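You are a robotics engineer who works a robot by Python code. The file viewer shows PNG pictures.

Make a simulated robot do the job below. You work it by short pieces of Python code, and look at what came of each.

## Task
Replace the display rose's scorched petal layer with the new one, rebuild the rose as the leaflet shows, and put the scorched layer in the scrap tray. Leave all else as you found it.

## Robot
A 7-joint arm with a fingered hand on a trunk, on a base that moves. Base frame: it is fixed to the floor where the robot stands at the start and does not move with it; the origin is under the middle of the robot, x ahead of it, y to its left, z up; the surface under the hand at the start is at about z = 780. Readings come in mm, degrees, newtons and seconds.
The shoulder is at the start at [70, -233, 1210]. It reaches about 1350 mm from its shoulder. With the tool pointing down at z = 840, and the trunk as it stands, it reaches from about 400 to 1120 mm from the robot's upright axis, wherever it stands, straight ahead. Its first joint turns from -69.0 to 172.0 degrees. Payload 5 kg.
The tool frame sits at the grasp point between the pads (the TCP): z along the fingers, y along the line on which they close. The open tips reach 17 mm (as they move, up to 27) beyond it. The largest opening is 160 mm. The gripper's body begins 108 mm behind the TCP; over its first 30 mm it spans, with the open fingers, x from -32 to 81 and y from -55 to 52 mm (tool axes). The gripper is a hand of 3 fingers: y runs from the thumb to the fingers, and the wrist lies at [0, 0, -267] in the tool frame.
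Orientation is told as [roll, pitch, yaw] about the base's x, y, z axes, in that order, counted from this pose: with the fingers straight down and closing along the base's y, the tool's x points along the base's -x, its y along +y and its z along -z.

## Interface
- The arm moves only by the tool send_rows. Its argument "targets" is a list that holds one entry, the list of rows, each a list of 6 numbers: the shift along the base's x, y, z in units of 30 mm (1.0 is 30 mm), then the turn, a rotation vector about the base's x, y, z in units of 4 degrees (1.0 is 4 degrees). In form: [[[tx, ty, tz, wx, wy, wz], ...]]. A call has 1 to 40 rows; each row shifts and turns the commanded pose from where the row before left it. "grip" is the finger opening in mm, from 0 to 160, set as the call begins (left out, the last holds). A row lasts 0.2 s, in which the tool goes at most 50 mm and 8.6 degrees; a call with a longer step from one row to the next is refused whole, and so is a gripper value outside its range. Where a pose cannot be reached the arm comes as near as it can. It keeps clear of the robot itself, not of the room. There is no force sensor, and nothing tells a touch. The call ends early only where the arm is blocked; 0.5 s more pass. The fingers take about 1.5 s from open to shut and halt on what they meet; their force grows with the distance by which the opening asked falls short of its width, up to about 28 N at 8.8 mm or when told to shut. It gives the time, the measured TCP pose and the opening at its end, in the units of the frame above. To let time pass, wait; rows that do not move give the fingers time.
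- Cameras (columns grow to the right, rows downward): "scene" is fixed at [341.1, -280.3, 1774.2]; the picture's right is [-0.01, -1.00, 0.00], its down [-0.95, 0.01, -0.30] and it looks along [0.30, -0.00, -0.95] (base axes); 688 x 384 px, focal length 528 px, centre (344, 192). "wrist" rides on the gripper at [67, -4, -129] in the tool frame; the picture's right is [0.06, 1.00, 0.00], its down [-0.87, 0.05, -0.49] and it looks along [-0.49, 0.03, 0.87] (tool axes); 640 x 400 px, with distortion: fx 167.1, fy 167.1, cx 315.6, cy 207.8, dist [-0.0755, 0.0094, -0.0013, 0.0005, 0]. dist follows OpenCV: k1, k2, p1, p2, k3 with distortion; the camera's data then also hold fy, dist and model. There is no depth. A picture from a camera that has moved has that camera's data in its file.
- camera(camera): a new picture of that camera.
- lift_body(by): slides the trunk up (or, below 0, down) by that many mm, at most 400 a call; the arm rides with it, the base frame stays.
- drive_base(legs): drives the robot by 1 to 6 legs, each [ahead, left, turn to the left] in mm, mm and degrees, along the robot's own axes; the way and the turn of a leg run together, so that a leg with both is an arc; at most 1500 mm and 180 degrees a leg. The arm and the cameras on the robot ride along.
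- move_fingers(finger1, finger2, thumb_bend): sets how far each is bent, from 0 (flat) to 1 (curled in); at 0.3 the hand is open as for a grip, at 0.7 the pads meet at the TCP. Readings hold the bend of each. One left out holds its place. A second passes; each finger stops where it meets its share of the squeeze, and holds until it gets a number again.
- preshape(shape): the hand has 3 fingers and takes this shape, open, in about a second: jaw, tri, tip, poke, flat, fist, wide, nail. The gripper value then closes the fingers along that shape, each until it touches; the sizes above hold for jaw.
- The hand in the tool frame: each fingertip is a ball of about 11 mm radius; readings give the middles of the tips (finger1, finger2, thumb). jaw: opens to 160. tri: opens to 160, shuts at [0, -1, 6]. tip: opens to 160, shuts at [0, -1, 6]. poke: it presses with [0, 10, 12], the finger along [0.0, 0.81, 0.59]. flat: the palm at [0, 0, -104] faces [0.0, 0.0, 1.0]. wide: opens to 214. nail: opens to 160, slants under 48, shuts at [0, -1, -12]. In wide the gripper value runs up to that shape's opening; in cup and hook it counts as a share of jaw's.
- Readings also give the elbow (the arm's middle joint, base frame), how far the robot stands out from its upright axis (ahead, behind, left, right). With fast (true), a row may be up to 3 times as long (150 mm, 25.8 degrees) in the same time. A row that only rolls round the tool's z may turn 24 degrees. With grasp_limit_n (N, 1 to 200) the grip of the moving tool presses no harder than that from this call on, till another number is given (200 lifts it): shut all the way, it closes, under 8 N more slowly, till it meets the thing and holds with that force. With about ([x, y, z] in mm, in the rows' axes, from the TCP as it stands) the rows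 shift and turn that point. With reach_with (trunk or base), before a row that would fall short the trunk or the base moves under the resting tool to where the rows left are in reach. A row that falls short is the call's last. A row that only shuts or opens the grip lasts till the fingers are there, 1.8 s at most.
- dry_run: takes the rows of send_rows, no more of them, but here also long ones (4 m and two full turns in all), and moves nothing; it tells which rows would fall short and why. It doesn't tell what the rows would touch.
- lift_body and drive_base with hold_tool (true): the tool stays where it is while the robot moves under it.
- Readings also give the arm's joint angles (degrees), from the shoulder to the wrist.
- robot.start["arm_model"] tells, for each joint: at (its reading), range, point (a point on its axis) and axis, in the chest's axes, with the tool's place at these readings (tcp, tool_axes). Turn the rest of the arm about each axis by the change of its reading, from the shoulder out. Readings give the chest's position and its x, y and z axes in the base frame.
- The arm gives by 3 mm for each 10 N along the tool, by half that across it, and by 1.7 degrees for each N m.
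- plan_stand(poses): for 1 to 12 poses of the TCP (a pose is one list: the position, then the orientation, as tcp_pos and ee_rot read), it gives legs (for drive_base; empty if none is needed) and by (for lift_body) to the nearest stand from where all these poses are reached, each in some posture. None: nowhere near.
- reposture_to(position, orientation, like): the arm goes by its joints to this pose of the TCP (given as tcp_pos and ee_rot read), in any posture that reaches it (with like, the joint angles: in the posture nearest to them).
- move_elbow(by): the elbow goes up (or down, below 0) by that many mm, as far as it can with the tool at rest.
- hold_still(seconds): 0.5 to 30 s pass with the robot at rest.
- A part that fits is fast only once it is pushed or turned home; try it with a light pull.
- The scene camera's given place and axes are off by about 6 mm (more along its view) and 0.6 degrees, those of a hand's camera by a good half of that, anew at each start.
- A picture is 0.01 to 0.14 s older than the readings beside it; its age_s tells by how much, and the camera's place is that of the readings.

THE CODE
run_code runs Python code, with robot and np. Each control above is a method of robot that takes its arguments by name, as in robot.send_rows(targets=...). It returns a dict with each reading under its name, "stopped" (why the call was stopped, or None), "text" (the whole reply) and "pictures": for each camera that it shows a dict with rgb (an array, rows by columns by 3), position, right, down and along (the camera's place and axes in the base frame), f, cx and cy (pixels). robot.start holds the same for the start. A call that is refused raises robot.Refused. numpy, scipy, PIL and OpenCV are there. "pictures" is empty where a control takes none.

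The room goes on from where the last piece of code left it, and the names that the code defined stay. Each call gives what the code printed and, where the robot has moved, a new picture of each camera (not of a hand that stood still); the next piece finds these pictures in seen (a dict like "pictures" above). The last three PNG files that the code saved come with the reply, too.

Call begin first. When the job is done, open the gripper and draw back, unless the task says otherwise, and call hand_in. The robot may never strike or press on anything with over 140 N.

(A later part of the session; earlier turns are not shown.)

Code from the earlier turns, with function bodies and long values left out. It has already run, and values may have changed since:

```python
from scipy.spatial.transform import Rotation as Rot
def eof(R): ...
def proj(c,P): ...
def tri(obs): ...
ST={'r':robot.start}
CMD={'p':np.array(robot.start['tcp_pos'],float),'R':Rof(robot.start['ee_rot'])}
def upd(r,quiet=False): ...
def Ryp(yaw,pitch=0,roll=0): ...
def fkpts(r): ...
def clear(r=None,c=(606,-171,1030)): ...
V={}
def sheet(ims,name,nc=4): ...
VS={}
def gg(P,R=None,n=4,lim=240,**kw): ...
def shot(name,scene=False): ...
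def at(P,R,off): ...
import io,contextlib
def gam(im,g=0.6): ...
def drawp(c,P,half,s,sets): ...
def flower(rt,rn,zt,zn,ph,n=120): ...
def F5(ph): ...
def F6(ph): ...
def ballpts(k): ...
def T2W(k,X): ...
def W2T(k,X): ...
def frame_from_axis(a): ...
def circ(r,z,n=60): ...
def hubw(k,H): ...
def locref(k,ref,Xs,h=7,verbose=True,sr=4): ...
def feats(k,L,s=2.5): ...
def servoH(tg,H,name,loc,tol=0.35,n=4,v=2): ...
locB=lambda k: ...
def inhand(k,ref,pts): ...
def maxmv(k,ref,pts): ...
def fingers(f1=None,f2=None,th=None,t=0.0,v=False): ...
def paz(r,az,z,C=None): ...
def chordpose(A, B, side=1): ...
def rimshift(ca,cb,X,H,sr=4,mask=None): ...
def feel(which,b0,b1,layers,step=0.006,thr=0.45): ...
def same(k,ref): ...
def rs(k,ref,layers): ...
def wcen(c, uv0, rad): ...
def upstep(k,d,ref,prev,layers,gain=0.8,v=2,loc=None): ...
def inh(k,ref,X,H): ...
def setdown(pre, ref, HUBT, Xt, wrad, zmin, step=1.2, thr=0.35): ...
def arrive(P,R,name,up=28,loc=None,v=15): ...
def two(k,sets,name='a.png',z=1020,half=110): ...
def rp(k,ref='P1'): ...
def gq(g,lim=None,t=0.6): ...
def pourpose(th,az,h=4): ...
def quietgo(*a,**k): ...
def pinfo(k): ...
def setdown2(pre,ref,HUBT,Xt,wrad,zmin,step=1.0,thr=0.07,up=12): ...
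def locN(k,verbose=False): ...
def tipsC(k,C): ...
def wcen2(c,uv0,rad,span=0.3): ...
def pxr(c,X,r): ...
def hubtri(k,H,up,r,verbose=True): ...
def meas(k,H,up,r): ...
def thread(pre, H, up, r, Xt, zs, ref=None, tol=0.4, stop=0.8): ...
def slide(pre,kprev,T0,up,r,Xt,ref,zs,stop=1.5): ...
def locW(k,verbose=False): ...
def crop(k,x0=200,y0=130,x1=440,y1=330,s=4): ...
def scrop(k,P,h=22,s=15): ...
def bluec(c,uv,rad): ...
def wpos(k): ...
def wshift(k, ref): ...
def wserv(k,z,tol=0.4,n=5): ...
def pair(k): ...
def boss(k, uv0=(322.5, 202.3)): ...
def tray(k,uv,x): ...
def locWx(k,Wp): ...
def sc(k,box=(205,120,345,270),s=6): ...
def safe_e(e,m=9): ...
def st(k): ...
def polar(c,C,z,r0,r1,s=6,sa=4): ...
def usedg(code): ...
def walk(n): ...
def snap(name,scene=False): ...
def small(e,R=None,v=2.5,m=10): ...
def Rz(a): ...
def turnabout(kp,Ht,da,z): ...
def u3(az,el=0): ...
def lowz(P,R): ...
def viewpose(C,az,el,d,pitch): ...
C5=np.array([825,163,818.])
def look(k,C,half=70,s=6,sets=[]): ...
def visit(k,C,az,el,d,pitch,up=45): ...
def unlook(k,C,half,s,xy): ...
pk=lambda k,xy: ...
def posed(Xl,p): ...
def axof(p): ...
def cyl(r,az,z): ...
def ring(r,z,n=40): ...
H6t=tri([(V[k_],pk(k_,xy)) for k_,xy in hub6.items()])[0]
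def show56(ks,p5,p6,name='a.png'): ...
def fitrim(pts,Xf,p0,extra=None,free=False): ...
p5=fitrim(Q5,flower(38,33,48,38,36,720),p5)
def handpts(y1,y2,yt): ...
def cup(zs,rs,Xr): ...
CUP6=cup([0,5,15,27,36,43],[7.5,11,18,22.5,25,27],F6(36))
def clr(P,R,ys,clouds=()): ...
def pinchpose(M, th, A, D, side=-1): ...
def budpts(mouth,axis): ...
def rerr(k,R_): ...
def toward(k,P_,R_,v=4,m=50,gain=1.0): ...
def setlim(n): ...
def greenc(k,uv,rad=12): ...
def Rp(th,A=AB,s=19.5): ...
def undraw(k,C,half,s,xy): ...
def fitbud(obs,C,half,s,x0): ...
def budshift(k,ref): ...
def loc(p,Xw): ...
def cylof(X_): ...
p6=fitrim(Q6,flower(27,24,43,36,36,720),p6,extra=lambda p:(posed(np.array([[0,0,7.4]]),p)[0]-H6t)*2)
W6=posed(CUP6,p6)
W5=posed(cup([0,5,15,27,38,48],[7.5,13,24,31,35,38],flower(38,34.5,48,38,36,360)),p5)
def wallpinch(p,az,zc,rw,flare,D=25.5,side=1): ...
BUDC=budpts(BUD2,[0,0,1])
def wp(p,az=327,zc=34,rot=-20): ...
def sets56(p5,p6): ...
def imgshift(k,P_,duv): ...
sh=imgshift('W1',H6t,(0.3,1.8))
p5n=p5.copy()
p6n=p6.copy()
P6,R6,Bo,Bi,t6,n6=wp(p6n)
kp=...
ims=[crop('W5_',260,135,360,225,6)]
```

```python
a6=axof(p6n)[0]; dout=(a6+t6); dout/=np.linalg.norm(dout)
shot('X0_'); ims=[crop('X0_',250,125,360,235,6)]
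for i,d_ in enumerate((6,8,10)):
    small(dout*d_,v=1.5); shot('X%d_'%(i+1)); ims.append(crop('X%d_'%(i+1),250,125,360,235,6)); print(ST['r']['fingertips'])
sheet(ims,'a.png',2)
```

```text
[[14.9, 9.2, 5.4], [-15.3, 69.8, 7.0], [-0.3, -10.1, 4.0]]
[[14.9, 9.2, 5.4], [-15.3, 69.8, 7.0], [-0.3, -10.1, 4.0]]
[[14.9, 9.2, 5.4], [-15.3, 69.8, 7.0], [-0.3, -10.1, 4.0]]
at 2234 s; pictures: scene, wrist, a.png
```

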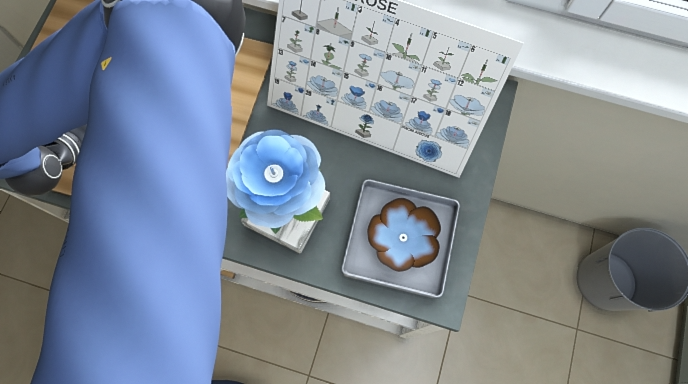

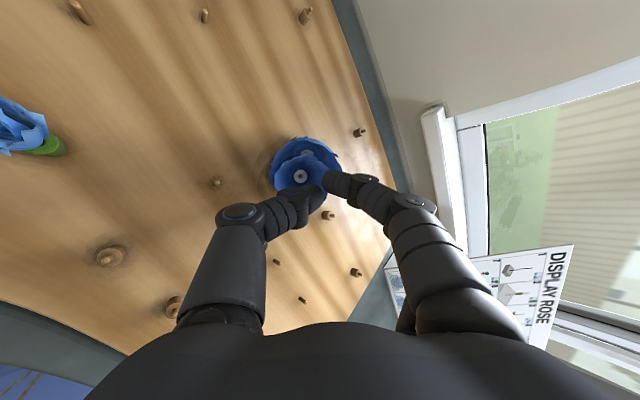

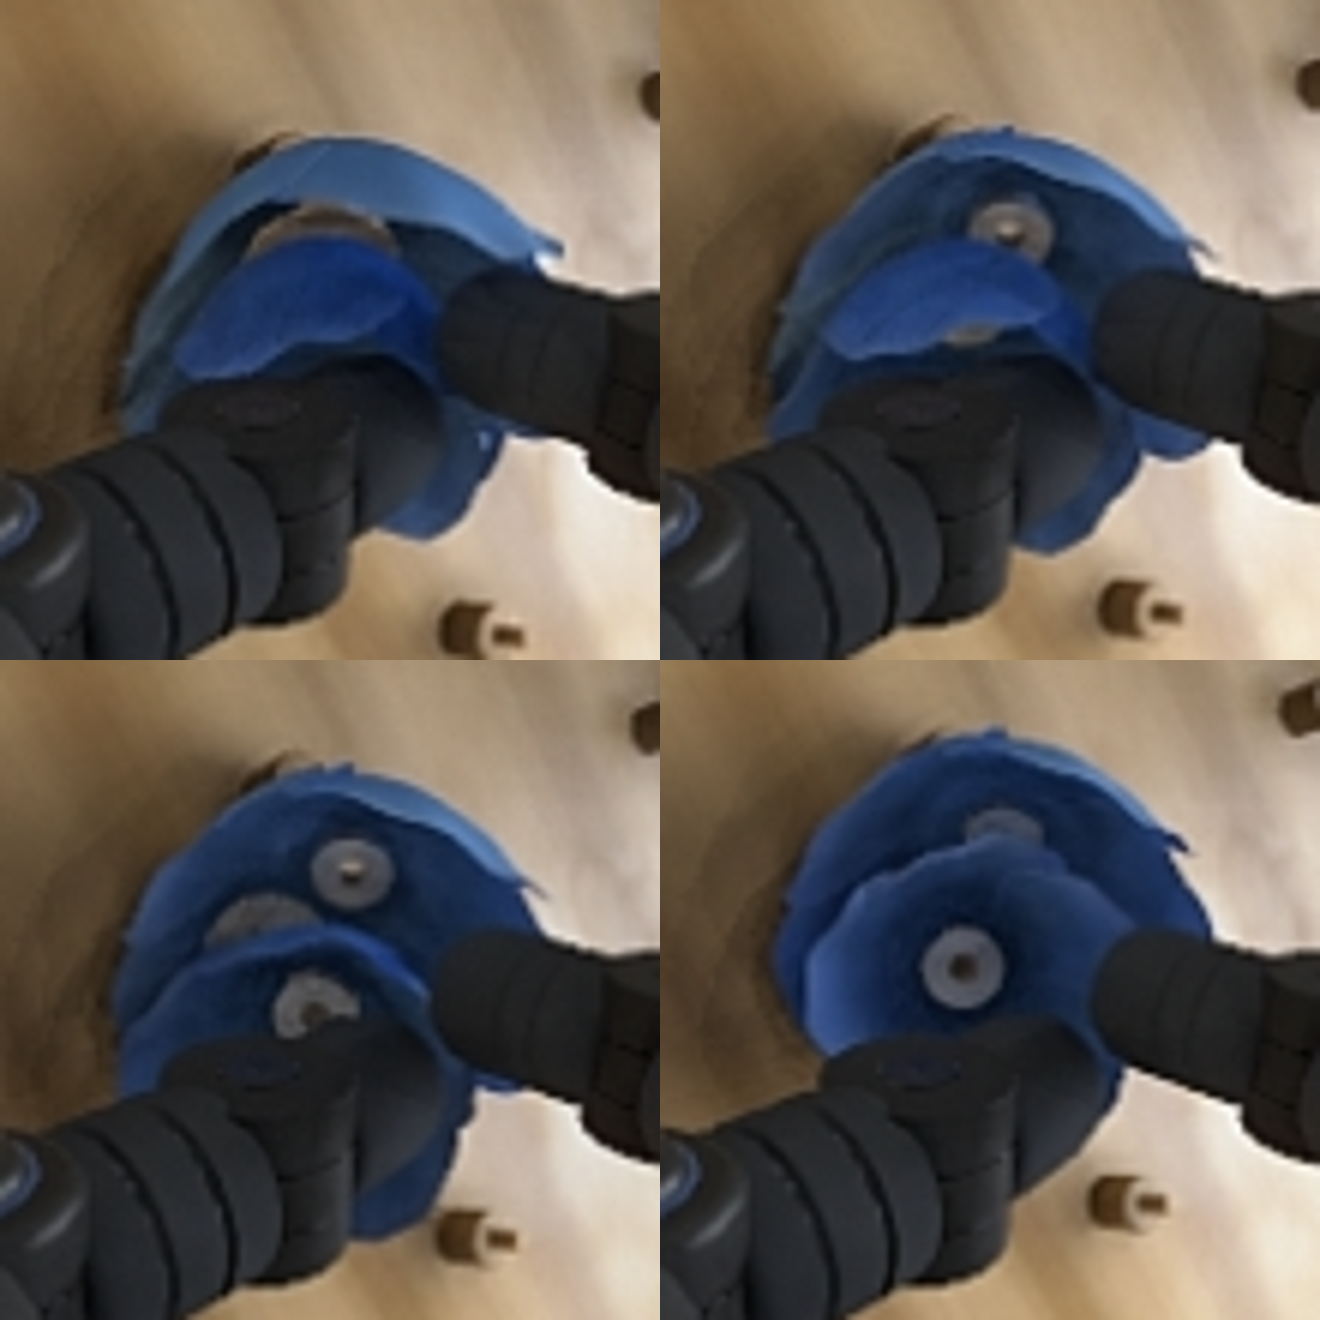

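```python
small(dout*8,v=1.5); shot('X4_'); print(ST['r']['fingertips'])
sheet([gam(crop(k_,250,120,360,230,8),0.7) for k_ in ('X3_','X4_')],'a.png',2)
for k_ in ('X1_','X2_','X3_','X4_'): print(V[k_]['tcp']-P6)
```

```text
[[14.9, 9.2, 5.4], [-15.3, 69.8, 7.0], [-0.3, -10.1, 4.0]]
[-5.55 -0.92  3.79]
[-11.98  -1.9    7.11]
[-20.55  -5.42  13.19]
[-27.41  -7.18  17.81]
at 2236 s; pictures: scene, wrist, a.png
```

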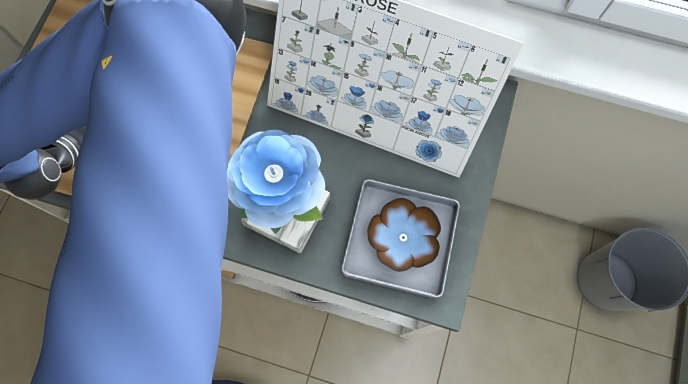

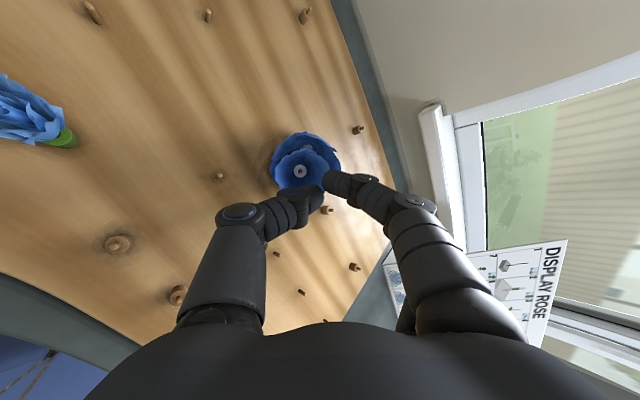

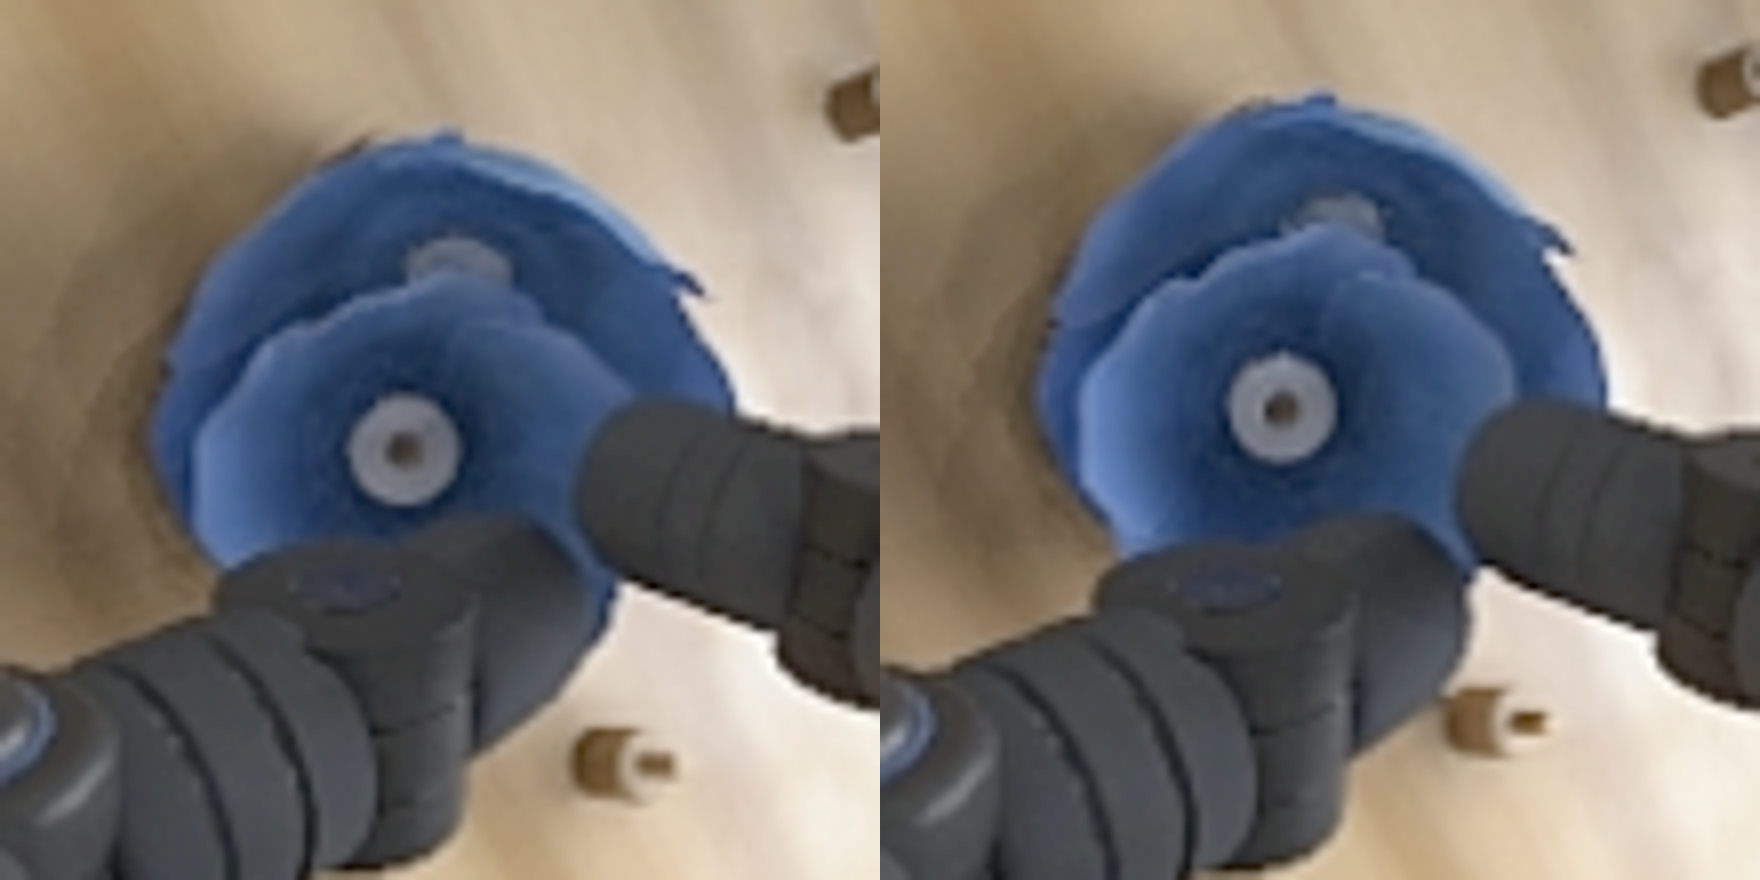

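```python
quietgo(CMD['p']+dout*30+[0,0,25],None,v=8); gq(160,200)
with contextlib.redirect_stdout(io.StringIO()):
    gg(np.r_[790,170,950],Ryp(205),n=3,v=25,w=6,lim=200)
shot('Y0',True)
with contextlib.redirect_stdout(io.StringIO()):
    gg(np.r_[790,160,950],Ryp(110),n=3,v=25,w=8,lim=200); gg(np.r_[790,150,950],Ryp(15),n=3,v=25,w=8,lim=200)
for a_ in ((195,38,115,-52),(195,62,150,-35),(150,45,120,-48),(115,42,135,-42)):
    P_,R_=viewpose(C5,*a_); print(a_,clr(P_,R_,(91,91,92),(W5,W6,BUDC)))
```

```text
(195, 38, 115, -52) [45.1 59.  50.6 61.7 68. ]
(195, 62, 150, -35) [68.1 74.9 61.3 80.1 95.8]
(150, 45, 120, -48) [49.5 44.8 57.9 66.  77.7]
(115, 42, 135, -42) [41.2 46.2 50.5 61.5 72.5]
at 2252 s; pictures: scene, wrist
```

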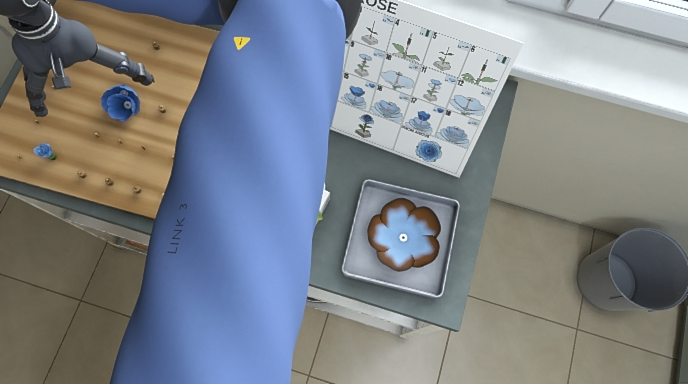

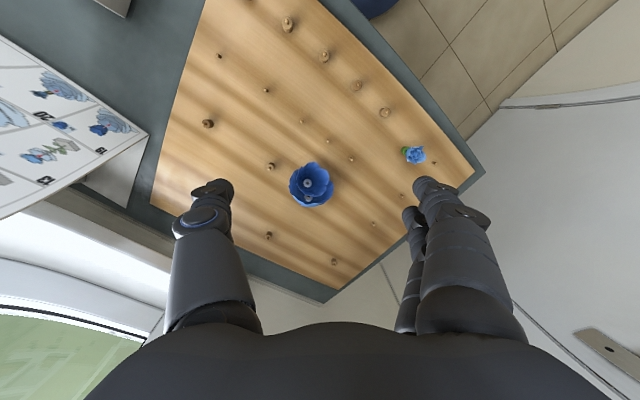

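```python
shot('Y1',True)
visit('Y2',C5,195,38,115,-52); visit('Y3',C5,195,62,150,-35); visit('Y4',C5,150,45,120,-48); visit('Y5',C5,115,42,135,-42)
with contextlib.redirect_stdout(io.StringIO()):
    gg(CMD['p']+[0,0,60],None,n=1,v=15); gg(np.r_[790,150,950],Ryp(15),n=4,v=25,w=6)
sheet([look(k_,C5,85,5) for k_ in ('Y2','Y3','Y4','Y5')],'a.png',2)
sheet([look('Y0',C5,40,10),drawp(VS['Y1'],C5,33,12,[])],'b.png',2)
```

```text
Y2 [740.32 137.12 889.95] [83.5, 19.5, -120.3, 99.4, -19.5, -52.4, 38.6] [315, 189, 256, 306, 332]
Traceback (most recent call last):
  File "code300", line 2, in <module>
    visit('Y2',C5,195,38,115,-52); visit('Y3',C5,195,62,150,-35); visit('Y4',C5,150,45,120,-48); visit('Y5',C5,115,42,135,-42)
                                   ~~~~~^^^^^^^^^^^^^^^^^^^^^^^^
  File "code264", line 4, in visit
    gg(CMD['p']+[0,0,max(0,925-CMD['p'][2])],None,n=1,v=15)
    ~~^^^^^^^^^^^^^^^^^^^^^^^^^^^^^^^^^^^^^^^^^^^^^^^^^^^^^
  File "code28", line 8, in gg
    if min(cl[:2])<lim: print('CLOSE',cl); raise RuntimeError('close')
                                           ^^^^^^^^^^^^^^^^^^^^^^^^^^^
RuntimeError: close
at 2260 s; pictures: scene, wrist
```

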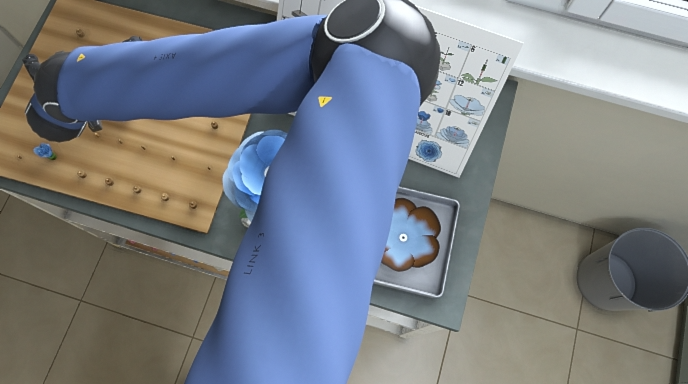

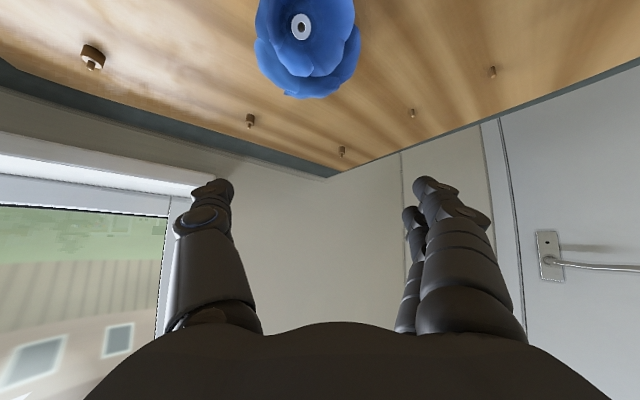

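```python
print(ST['r']['elbow'],clear(),ST['r']['joint angles']); print(fkpts(ST['r']).round(0))
r=upd(robot.move_elbow(by=110)); print(r['elbow'],clear())
```

```text
[599.4, -307.8, 1350.0] [347, 233, 287, 314, 333] [85.5, 21.5, -114.7, 103.2, -28.4, -52.5, 42.2]
[[  74.  -42. 1408.]
 [  74. -130. 1408.]
 [ 230. -192. 1396.]
 [ 605. -306. 1350.]
 [ 676.   72. 1166.]
 [ 673.  129. 1092.]
 [ 714.  143. 1058.]
 [ 872.  193.  926.]]
t 2261.7 tcp [874.7, 188.8, 924.4] rot [1.0, -51.9, 16.6] open 160.2 stop None J [99.2, 11.6, -133.8, 103.7, -24.0, -48.3, 60.4]
[621.5, -224.4, 1469.0] [434, 292, 307, 313, 332]
at 2262 s; pictures: scene, wrist
```

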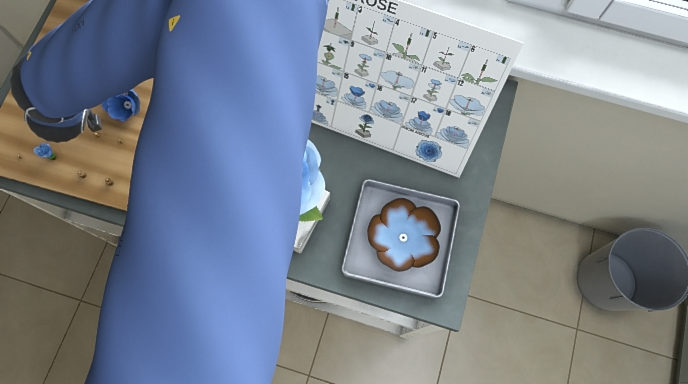

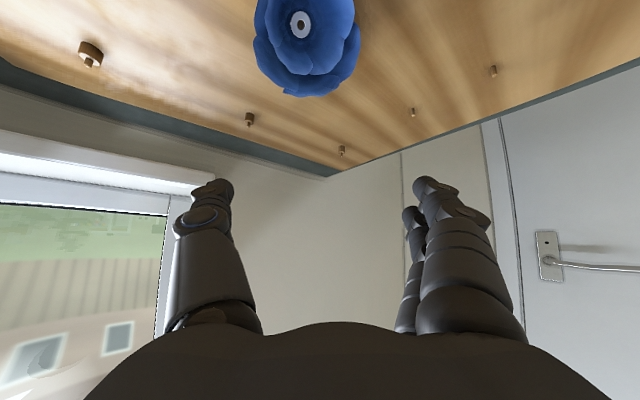

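```python
visit('Y3',C5,195,62,150,-35); visit('Y4',C5,150,45,120,-48); visit('Y5',C5,115,42,135,-42)
with contextlib.redirect_stdout(io.StringIO()):
    gg(CMD['p']+[0,0,60],None,n=1,v=15); gg(np.r_[790,150,950],Ryp(15),n=4,v=25,w=6)
sheet([look(k_,C5,85,5) for k_ in ('Y2','Y3','Y4','Y5')],'a.png',2)
sheet([look('Y0',C5,40,10),drawp(VS['Y1'],C5,33,12,[])],'b.png',2)
```

```text
Y3 [760.32 140.72 949.38] [92.4, 13.9, -122.0, 94.5, -39.5, -30.2, 57.7] [388, 299, 344, 346, 361]
Y4 [749.6  200.29 902.82] [87.8, -4.6, -128.2, 80.9, -75.6, -39.7, 123.4] [377, 356, 419, 412, 411]
Y5 [778.87 254.21 907.76] [86.8, -16.2, -136.4, 61.8, -81.3, -7.3, 146.1] [427, 422, 494, 469, 430]
at 2289 s; pictures: scene, wrist, a.png, b.png
```

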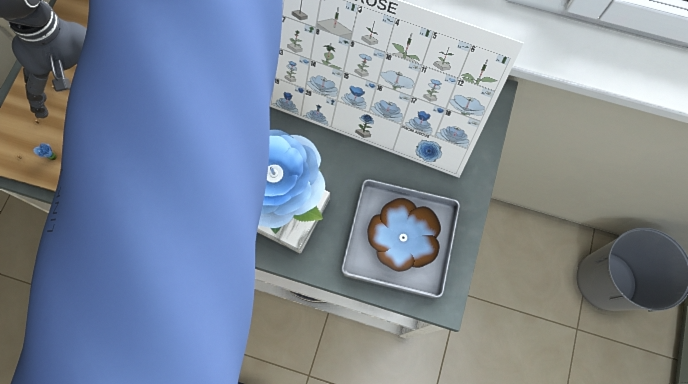

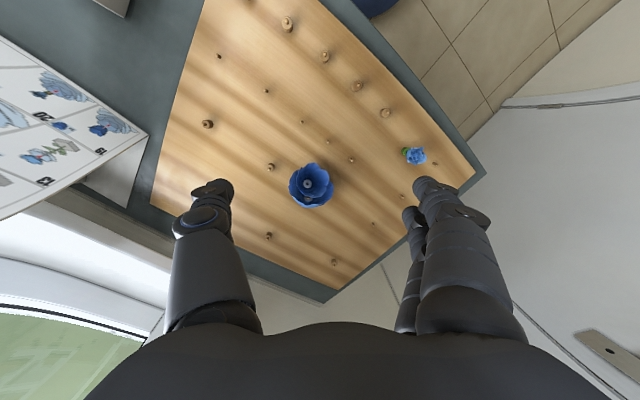

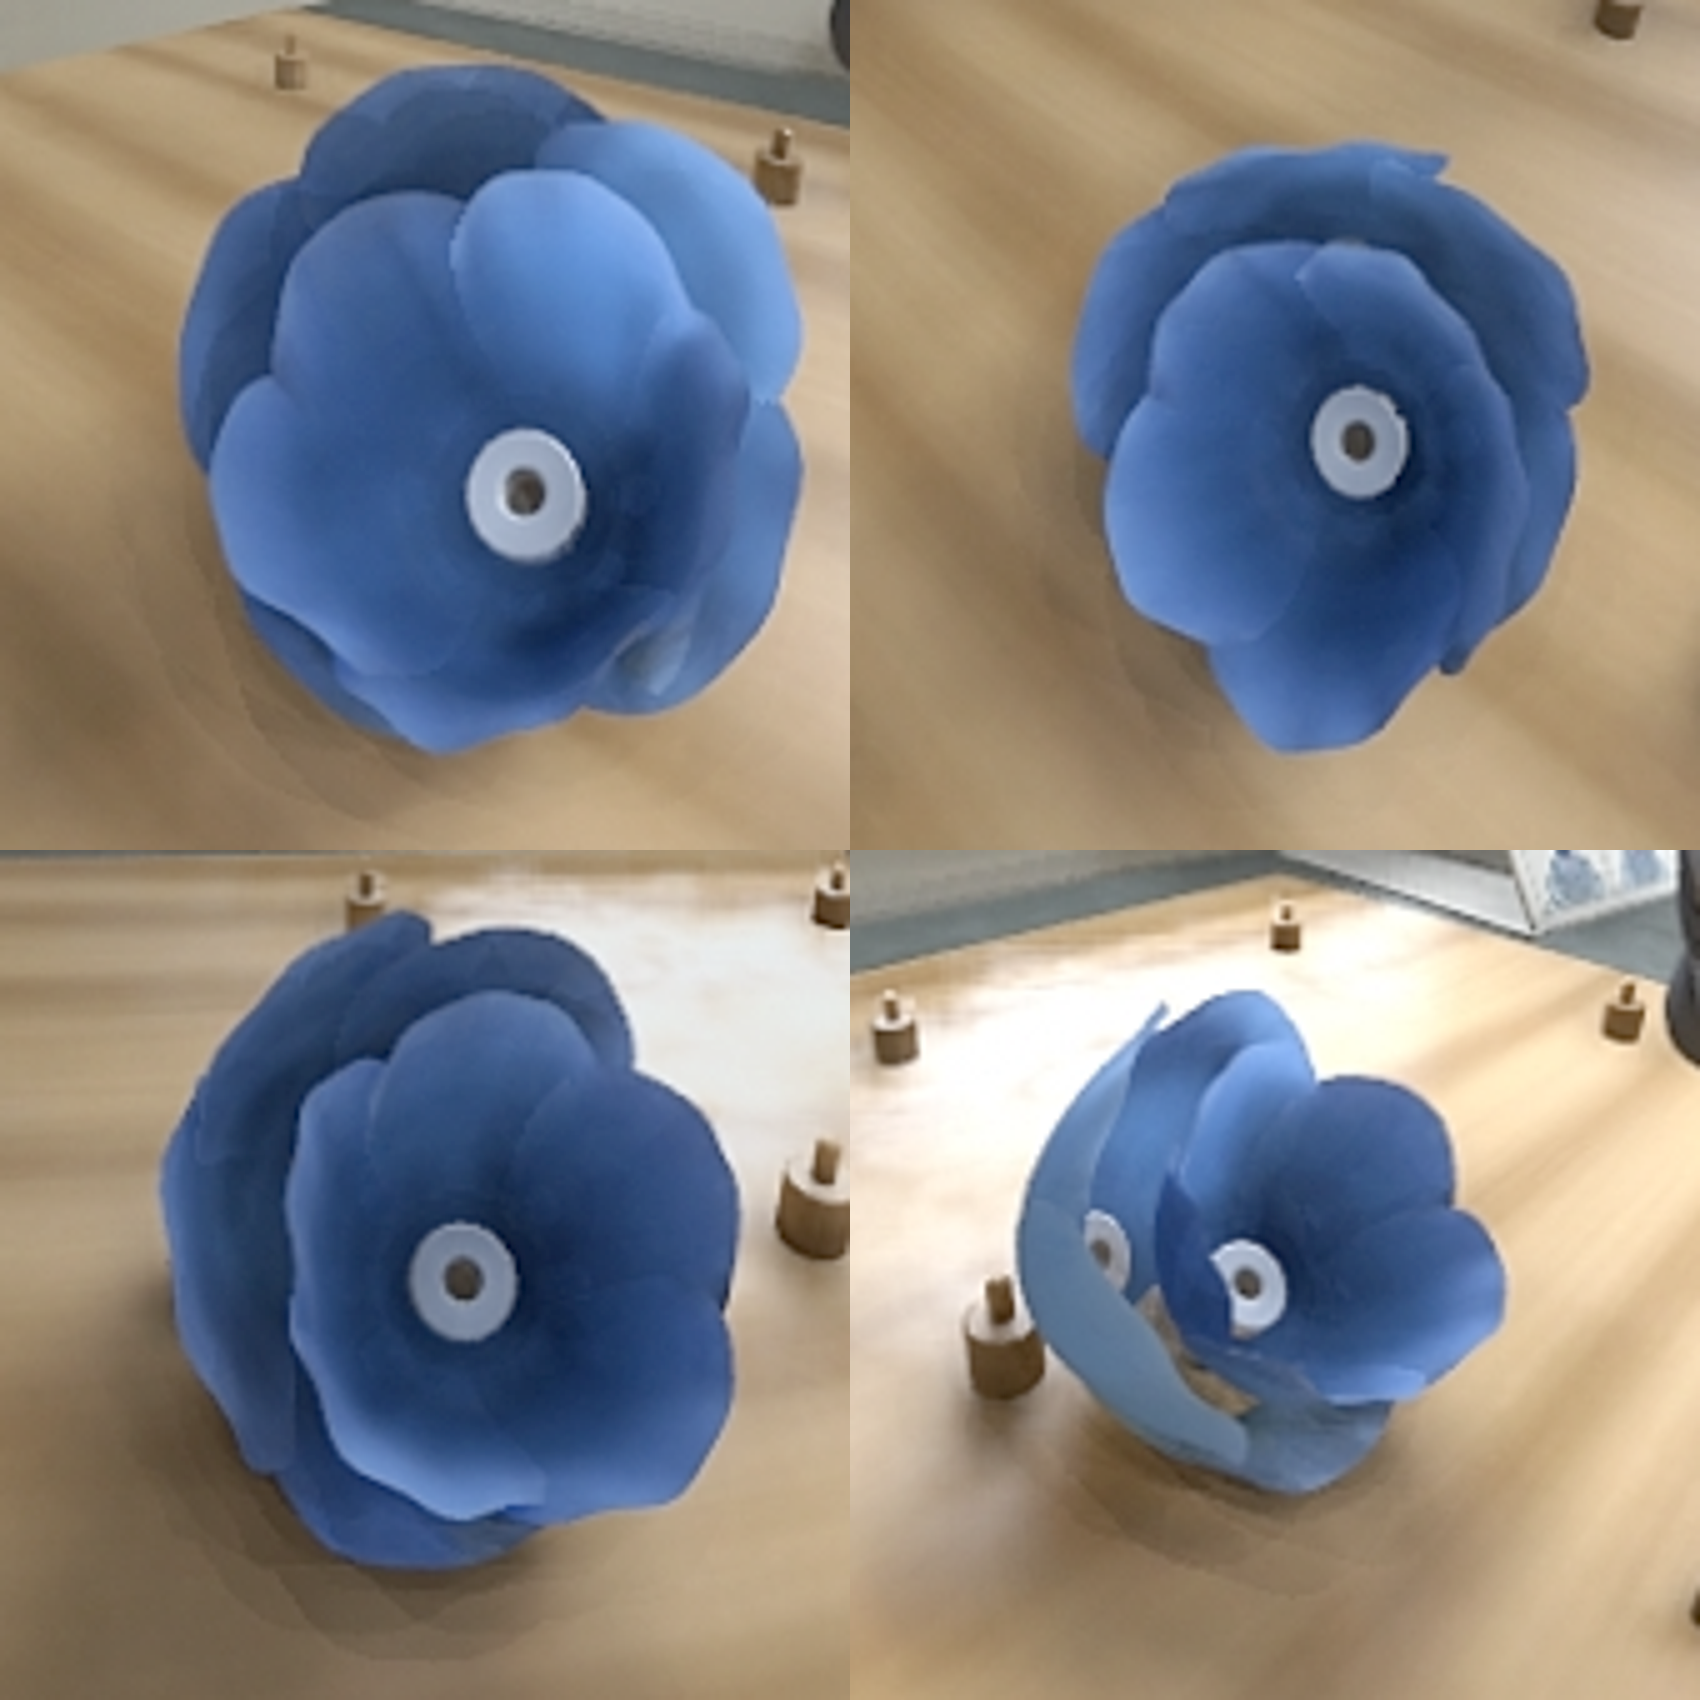

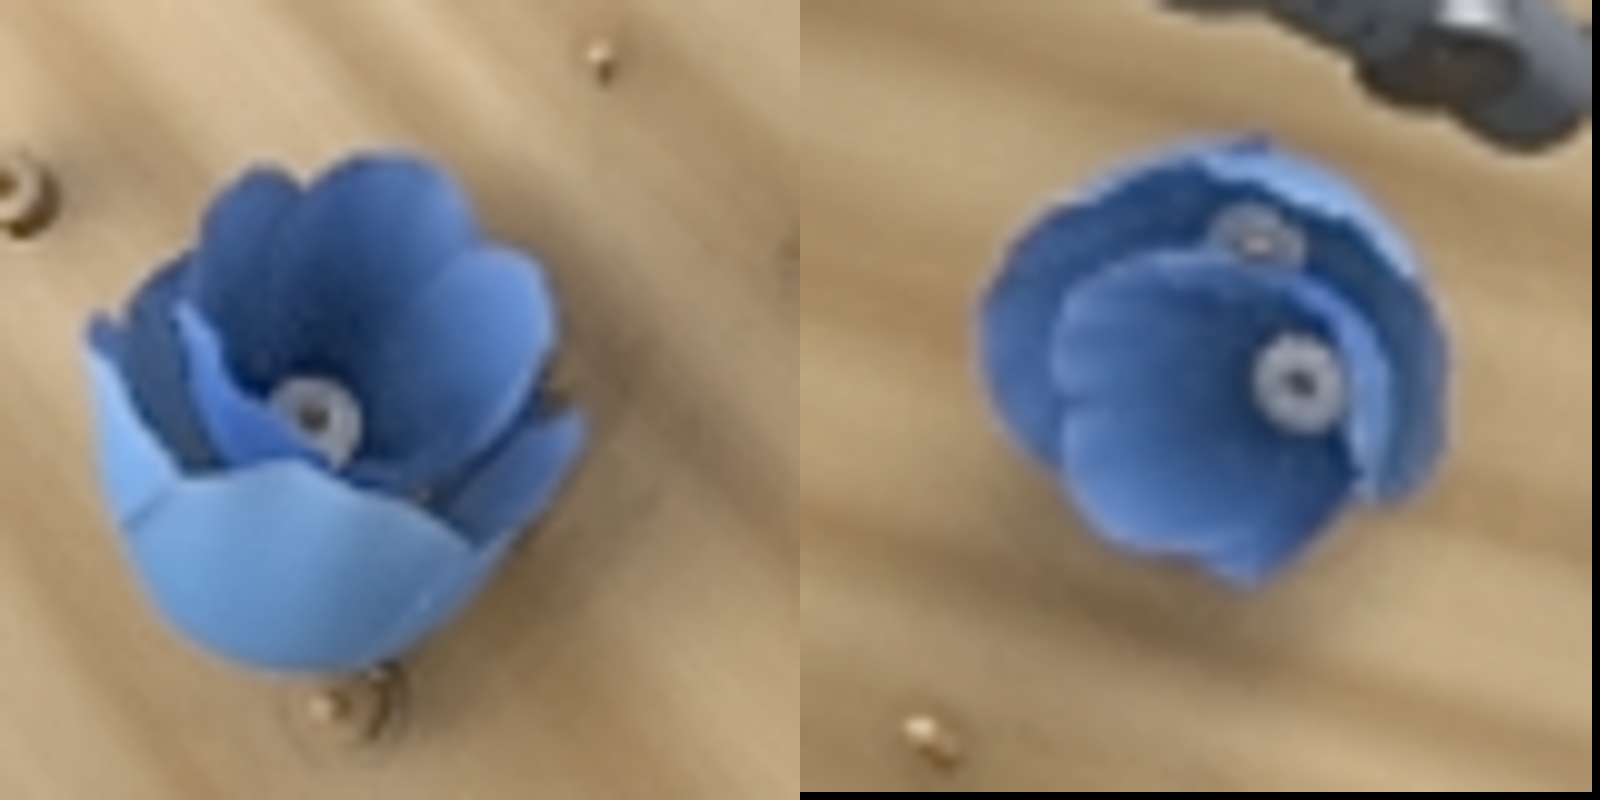

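```python
OFF={'Y2':(0,0),'Y3':(850,0),'Y4':(0,850),'Y5':(850,850)}
def pk2(k,xy): return unlook(k,C5,85,5,np.array(xy)-OFF[k])
H6t,e_=tri([(V[k_],pk2(k_,xy)) for k_,xy in {'Y2':(526,495),'Y3':(1360,442),'Y4':(463,1281),'Y5':(1247,1284)}.items()]); print(H6t,e_)
n6_=[{'Y2':(468,203),'Y3':(1320,250),'Y4':(387,1060)},{'Y2':(695,315),'Y3':(1478,365),'Y4':(597,1065),'Y5':(1315,1085)},{'Y3':(1450,640),'Y4':(725,1315),'Y5':(1452,1205)},{'Y2':(350,680),'Y3':(1210,643),'Y4':(540,1505),'Y5':(1425,1385)},{'Y2':(270,378),'Y3':(1148,395),'Y4':(290,1300),'Y5':(1290,1365)}]
N6=[]
for D_ in n6_: P_,e_=tri([(V[k_],pk2(k_,xy)) for k_,xy in D_.items()]); N6.append(P_); print(P_,e_)
Nl=np.array([cyl(24,-72*i,36) for i in range(5)]+[[0,0,7.4]]*3); Nw=np.vstack([N6,[H6t]*3])
Rk,_=Rot.align_vectors(Nw-Nw.mean(0),Nl-Nl.mean(0)); p6=np.r_[Nw.mean(0)-Rk.apply(Nl.mean(0)),Rk.as_rotvec()]; print(p6,axof(p6)); print(cylof(loc(p6,np.array(N6))))
rim5={'Y2':[(480,65),(560,85),(605,120),(680,130),(750,185),(795,280),(800,350),(778,402),(802,470),(780,580),(730,670),(660,712),(590,710),(380,725),(310,680),(250,615),(205,465),(182,380),(195,280),(240,200),(298,178),(320,130),(390,75)],
'Y3':[(1445,160),(1445,185),(1520,225),(1575,300),(1588,390),(1572,412),(1575,480),(1550,570),(1500,625),(1100,455),(1075,390),(1080,310),(1115,235),(1165,205),(1200,170),(1280,150),(1370,143)],
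'Y4':[(420,918),(432,945),(500,930),(570,945),(620,1000),(633,1060),(530,1530),(440,1568),(350,1560),(290,1520),(270,1470),(165,1240),(200,1085),(270,1000),(340,940)],
'Y5':[(1168,1003),(1165,1030),(1210,1000),(1260,992),(1300,1040),(1310,1070),(1385,1420),(1350,1470),(1290,1492),(1248,1450),(1225,1415),(1170,1360),(1120,1285),(1085,1215),(1110,1130),(1135,1060)]}
Q5={k_:np.array([pk2(k_,xy) for xy in L_]) for k_,L_ in rim5.items()}
h5=pk2('Y5',(1103,1250))
p5=fitrim(Q5,flower(38,34.5,48,38,36,720),p5,extra=lambda p:(proj(V['Y5'],posed(np.array([[0,0,7.4]]),p))[0]-h5)*2); print(p5,axof(p5))
def show2(ks,p5,p6,name='a.png'): sheet([look(k_,C5,85,5,sets56(p5,p6)+[(posed(ring(7.5,7.4,20),p5),(255,0,255))]) for k_ in ks],name,2)
show2(('Y2','Y3','Y4','Y5'),p5,p6)
W5=posed(cup([0,5,15,27,38,48],[7.5,13,24,31,35,38],flower(38,34.5,48,38,36,360)),p5); W6=posed(CUP6,p6)
for az_ in range(0,360,18):
    row=[np.linalg.norm(W5-posed(cyl(r_,az_,z_)[None],p6)[0],axis=1).min()-11 for r_,z_ in ((32,22),(33,25),(34,28),(34.5,31))]
    print(az_,np.round(row,1),posed(cyl(34,az_,28)[None],p6)[0].round(0))
```

```text
[834.91 151.6  802.47] [0.4, 0.3, 0.4, 0.4]
[839.02 162.08 840.1 ] [0.8, 0.8, 0.6]
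[831.83 134.77 835.6 ] [1.2, 2.0, 1.3, 0.8]
[805.81 133.24 818.31] [1.9, 1.9, 0.1]
[799.83 161.81 808.84] [0.3, 0.9, 1.2, 0.8]
[816.8  180.49 825.09] [0.9, 1.9, 3.0, 5.1]
[839.64 151.78 796.56  -0.17  -0.61   0.32] (array([-0.59,  0.06,  0.81]), np.float64(36.33167490615169), np.float64(173.7826120228954))
[[ 26.4 357.7  36.1]
 [ 25.5 291.   35. ]
 [ 25.4 215.4  36.3]
 [ 26.1 142.5  34. ]
 [ 26.4  73.5  38.3]]
rms 1.5658655687731324
[866.42 162.62 801.61   0.25  -1.01  -0.16] (array([-0.85, -0.14,  0.5 ]), np.float64(59.68237876311129), np.float64(189.04439537815483))
0 [-0.  -0.8 -1.8 -2.6] [849. 165. 837.]
18 [-0.4 -1.1 -2.3 -3. ] [846. 174. 834.]
36 [-2.1 -2.7 -3.6 -4.1] [840. 182. 829.]
54 [-4.5 -5.  -5.5 -5.6] [832. 186. 823.]
72 [-6.6 -6.9 -7.2 -7.2] [824. 187. 817.]
90 [-9.  -8.7 -8.  -6.8] [815. 185. 811.]
108 [-9.8 -8.1 -5.  -2. ] [807. 180. 805.]
126 [-10.   -7.2  -4.1  -1.2] [801. 173. 802.]
144 [-7.1 -4.1 -1.1  1.8] [797. 163. 799.]
162 [-3.1 -0.3  2.5  5.2] [796. 152. 799.]
180 [1.9 4.5 7.1 9.6] [797. 142. 801.]
198 [-1.4  1.4  4.3  7. ] [801. 133. 804.]
216 [-5.1 -2.1  0.9  3.8] [807. 125. 809.]
234 [-7.9 -4.8 -1.8  1.2] [814. 121. 815.]
252 [-9.1 -6.2 -3.1 -0.1] [823. 120. 822.]
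270 [-7.6 -5.9 -4.6 -3.1] [831. 122. 828.]
288 [-6.8 -6.8 -7.  -6.8] [839. 127. 833.]
306 [-5.1 -5.3 -5.6 -5.6] [845. 135. 837.]
324 [-2.6 -3.3 -4.1 -4.4] [849. 144. 839.]
342 [-1.  -1.5 -2.6 -3.2] [851. 155. 839.]
at 2289 s; pictures: a.png
```

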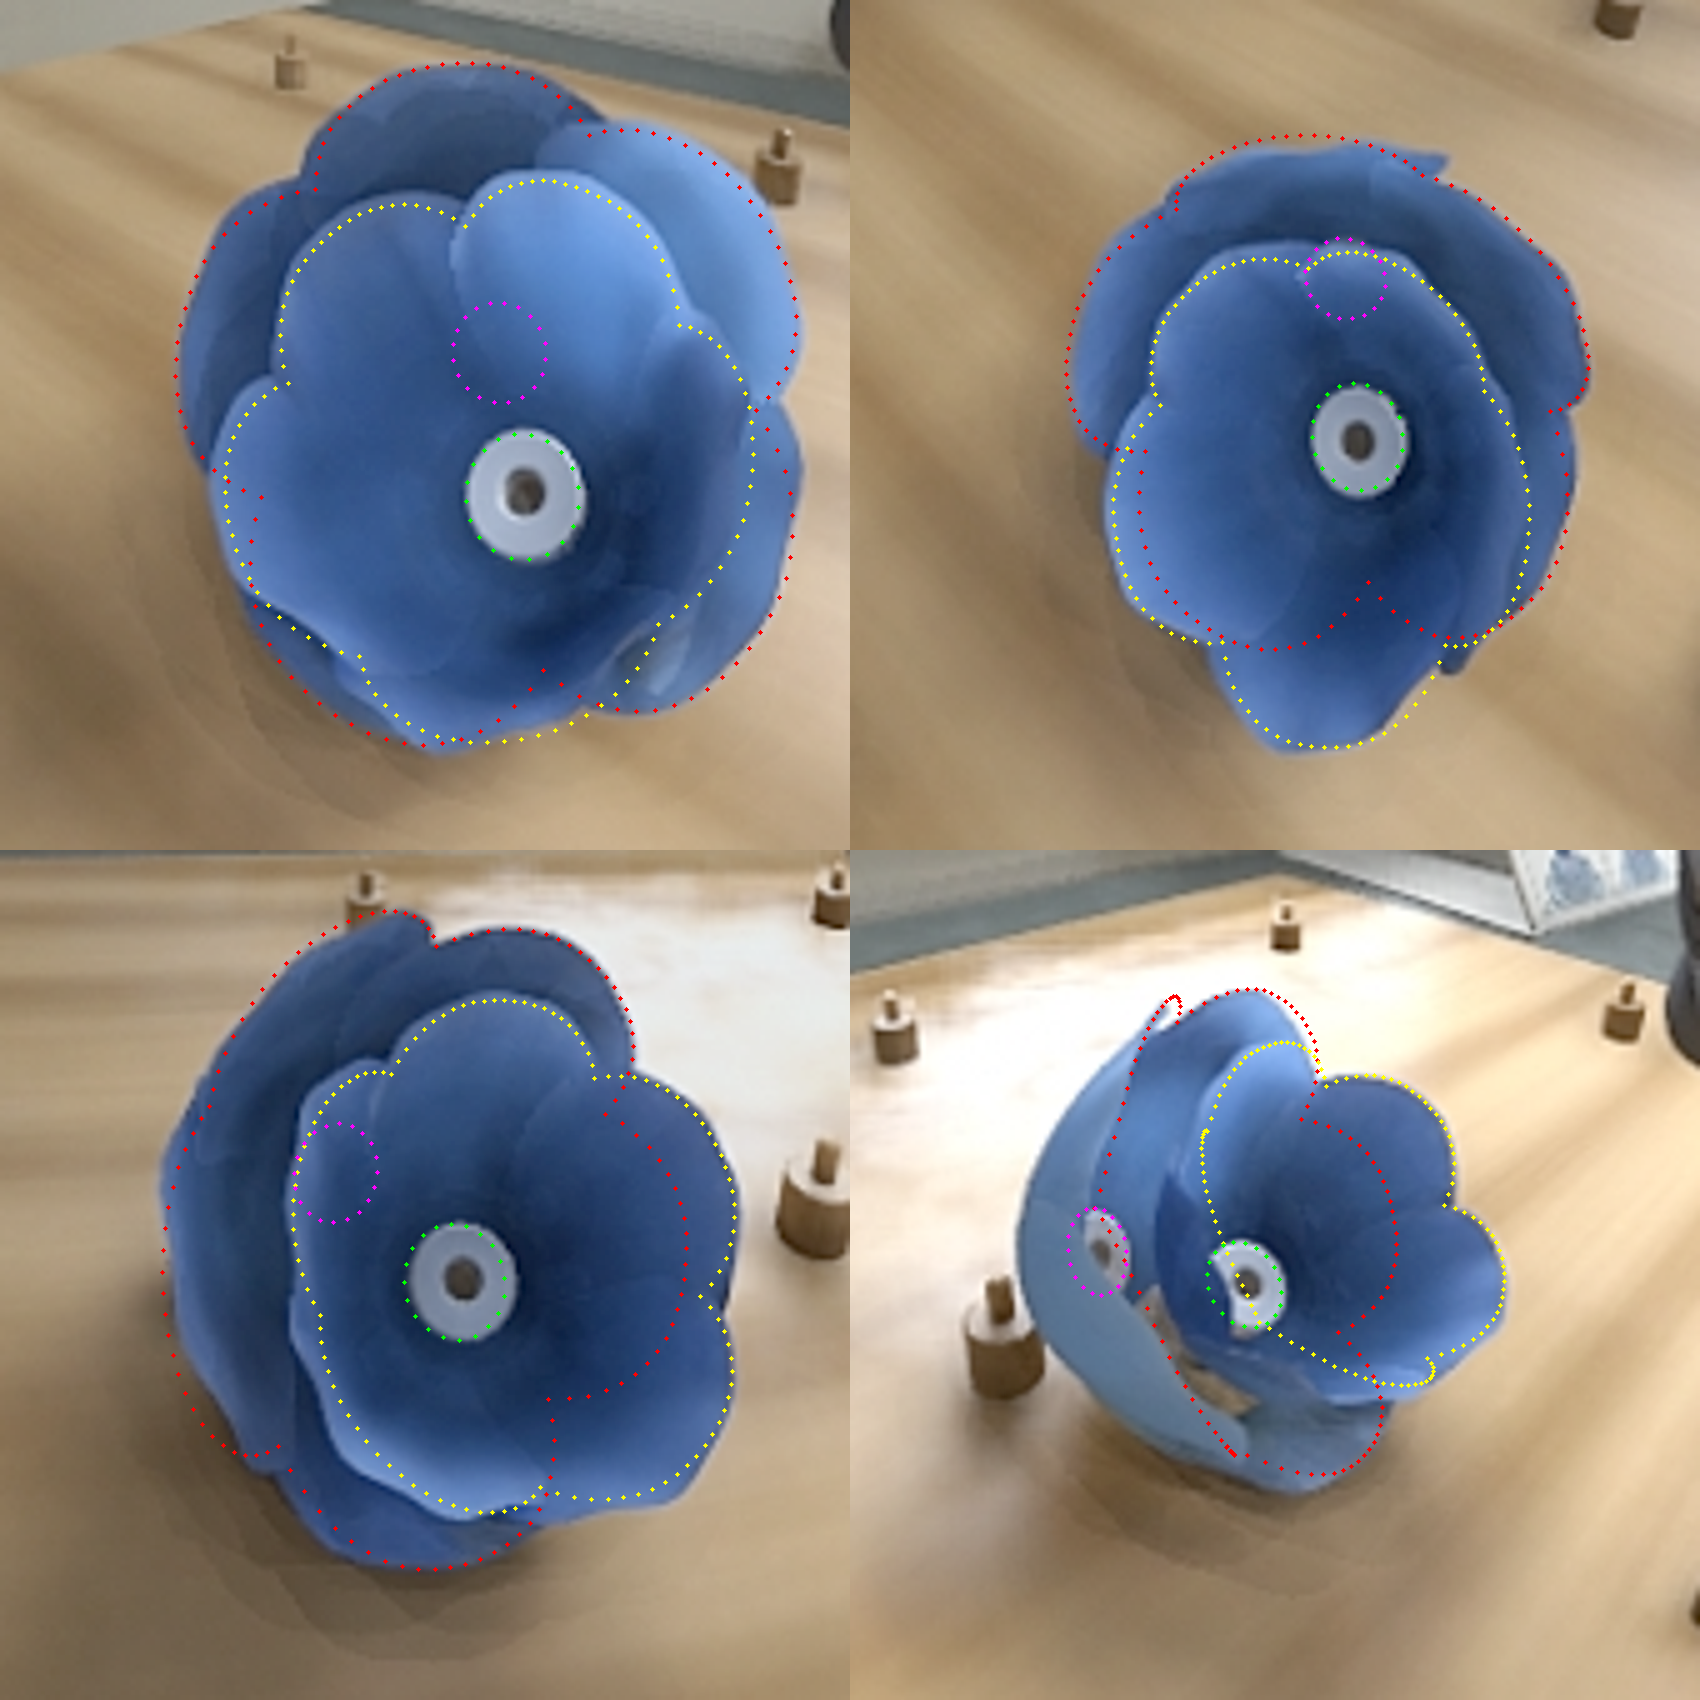

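```python
def chord3(Bt,Bf,ax,side,rot=0):
    d_=Bf-Bt; D=np.linalg.norm(d_); yp=d_/D; zt=-(ax-yp*(ax@yp)); zt/=np.linalg.norm(zt); zt=Rot.from_rotvec(yp*np.radians(rot)).apply(zt)
    xp=np.cross(yp,zt); s_=np.arcsin(15/D)*side; yt=yp*np.cos(s_)-xp*np.sin(s_); R_=np.c_[np.cross(yt,zt),yt,zt]
    yy=np.sqrt(D*D-225)/2; return at((Bt+Bf)/2,R_,[7.5*side,-0.8,5.6]),R_,yy-0.8,yy+0.8
a6=axof(p6)[0]
for zb in (30,32):
  for az1,az2 in ((108,252),(104,256),(112,252)):
    for side in (1,-1):
        Bt,Bf=posed(np.array([cyl(35.5,az1,zb),cyl(34.5,az2,zb)]),p6); P_,R_,yf,yt=chord3(Bt,Bf,a6,side)
        f=lambda o:((yf+o,75,yt+o) if side==1 else (75,yf+o,yt+o))
        print(zb,az1,az2,side,np.round(eof(R_)),round(yf,1),clr(P_,R_,f(0),(W5,W6)),clr(P_,R_,f(6),(W5,W6)),clr(P_+a6*10,R_,f(6),(W5,W6)))
```

```text
30 108 252 1 [   9.   35. -171.] 31.6 [ 8.1 20.5 -2.9 -1.3] [ 7.4 19.8 -0.2  3.9] [15.4 22.1  5.3  2. ]
30 108 252 -1 [  24.   28. -142.] 31.6 [ 8.1 22.  -2.9 -1.1] [ 5.9 16.6  0.1  4.8] [14.  19.7  7.5  2.3]
30 104 256 1 [   9.   35. -171.] 32.3 [ 9.2 19.2 -2.7 -1.3] [ 8.5 19.2 -1.4  4.2] [16.5 23.   3.6  2.2]
30 104 256 -1 [  24.   28. -142.] 32.3 [ 9.2 22.7 -2.7 -1. ] [ 7.  17.5  0.3  4.9] [15.1 20.4  5.7  2.5]
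30 112 252 1 [  10.   35. -169.] 31.2 [ 7.1 20.3 -2.9 -1.4] [ 6.2 18.8 -0.4  3.8] [14.3 21.2  7.2  1.8]
30 112 252 -1 [  26.   27. -140.] 31.2 [ 7.1 21.5 -2.9 -1. ] [ 4.8 16.1  0.1  4.9] [12.8 19.2  8.5  2.2]
32 108 252 1 [   9.   35. -171.] 31.6 [ 9.7 22.1 -0.9 -1.6] [ 9.  20.2  1.2  3.6] [17.  22.5  6.6  1.8]
32 108 252 -1 [  24.   28. -142.] 31.6 [ 9.7 22.7 -0.9 -1.3] [ 7.5 17.3  1.6  4.4] [15.6 20.4  8.7  1.9]
32 104 256 1 [   9.   35. -171.] 32.3 [10.8 20.9 -0.7 -1.6] [10.1 20.9 -0.6  3.9] [18.1 23.4  4.9  2. ]
32 104 256 -1 [  24.   28. -142.] 32.3 [10.8 23.3 -0.7 -1.2] [ 8.7 18.1  1.7  4.5] [16.7 21.1  6.9  2.1]
32 112 252 1 [  10.   35. -169.] 31.2 [ 8.7 22.  -1.  -1.7] [ 7.8 19.2  1.2  3.5] [15.9 21.7  8.5  1.7]
32 112 252 -1 [  26.   27. -140.] 31.2 [ 8.7 22.3 -1.  -1.2] [ 6.4 16.8  1.6  4.4] [14.4 19.9 10.2  1.8]
at 2289 s; pictures: none, as the robot has not moved
```

```python
def cp6(p):
    Bt,Bf=posed(np.array([cyl(35,107,31),cyl(34,253,31)]),p); return chord3(Bt,Bf,axof(p)[0],1)
P6,R6,yf,yt=cp6(p6); print(P6,eof(R6),yf,yt)
with contextlib.redirect_stdout(io.StringIO()):
    gg(np.r_[790,160,950],Ryp(100),n=3,v=25,w=8,lim=220); gg(np.r_[790,160,940],Ryp(190),n=3,v=25,w=8,lim=220)
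gq(110,200); fingers(f1=0.56,f2=0.38,th=0.56); fingers(f1=0.56,f2=0.38,th=0.56,v=True)
gg(P6+a6*65,R6,n=3,v=15,w=5,lim=220); shot('Z0'); toward('Z0',P6+a6*28,R6,v=6,m=60); shot('Z1',True); print(V['Z1']['tcp']-P6-a6*28,rerr('Z1',R6))
sheet([drawp(V[k_],C5+[10,-5,0],60,7,sets56(p5,p6)) for k_ in ('Z0','Z1')],'a.png',2)
```

```text
[804.19 149.43 816.26] [   8.75   35.4  -171.34] 31.32907337086223 32.92907337086223
fingers {'finger1': 0.56, 'finger2': 0.38, 'thumb_bend': 0.56} [0.56, 0.38, 0.56] [[15.7, 39.2, 6.5], [-15.3, 73.9, 6.9], [0.6, -40.0, 4.7]] 65.2
  ERR [0.79 2.5  1.18]
t 2304.3 tcp [766.7, 156.1, 869.8] rot [11.6, 35.5, -169.9] open 65.1 stop None J [90.3, 2.9, -127.6, 100.6, -64.8, -41.9, -86.0]
[407, 346, 362, 354, 353]
[-0.28  0.23 -2.03] [ 0.02 -0.13 -0.01]
at 2308 s; pictures: scene, wrist, a.png
```

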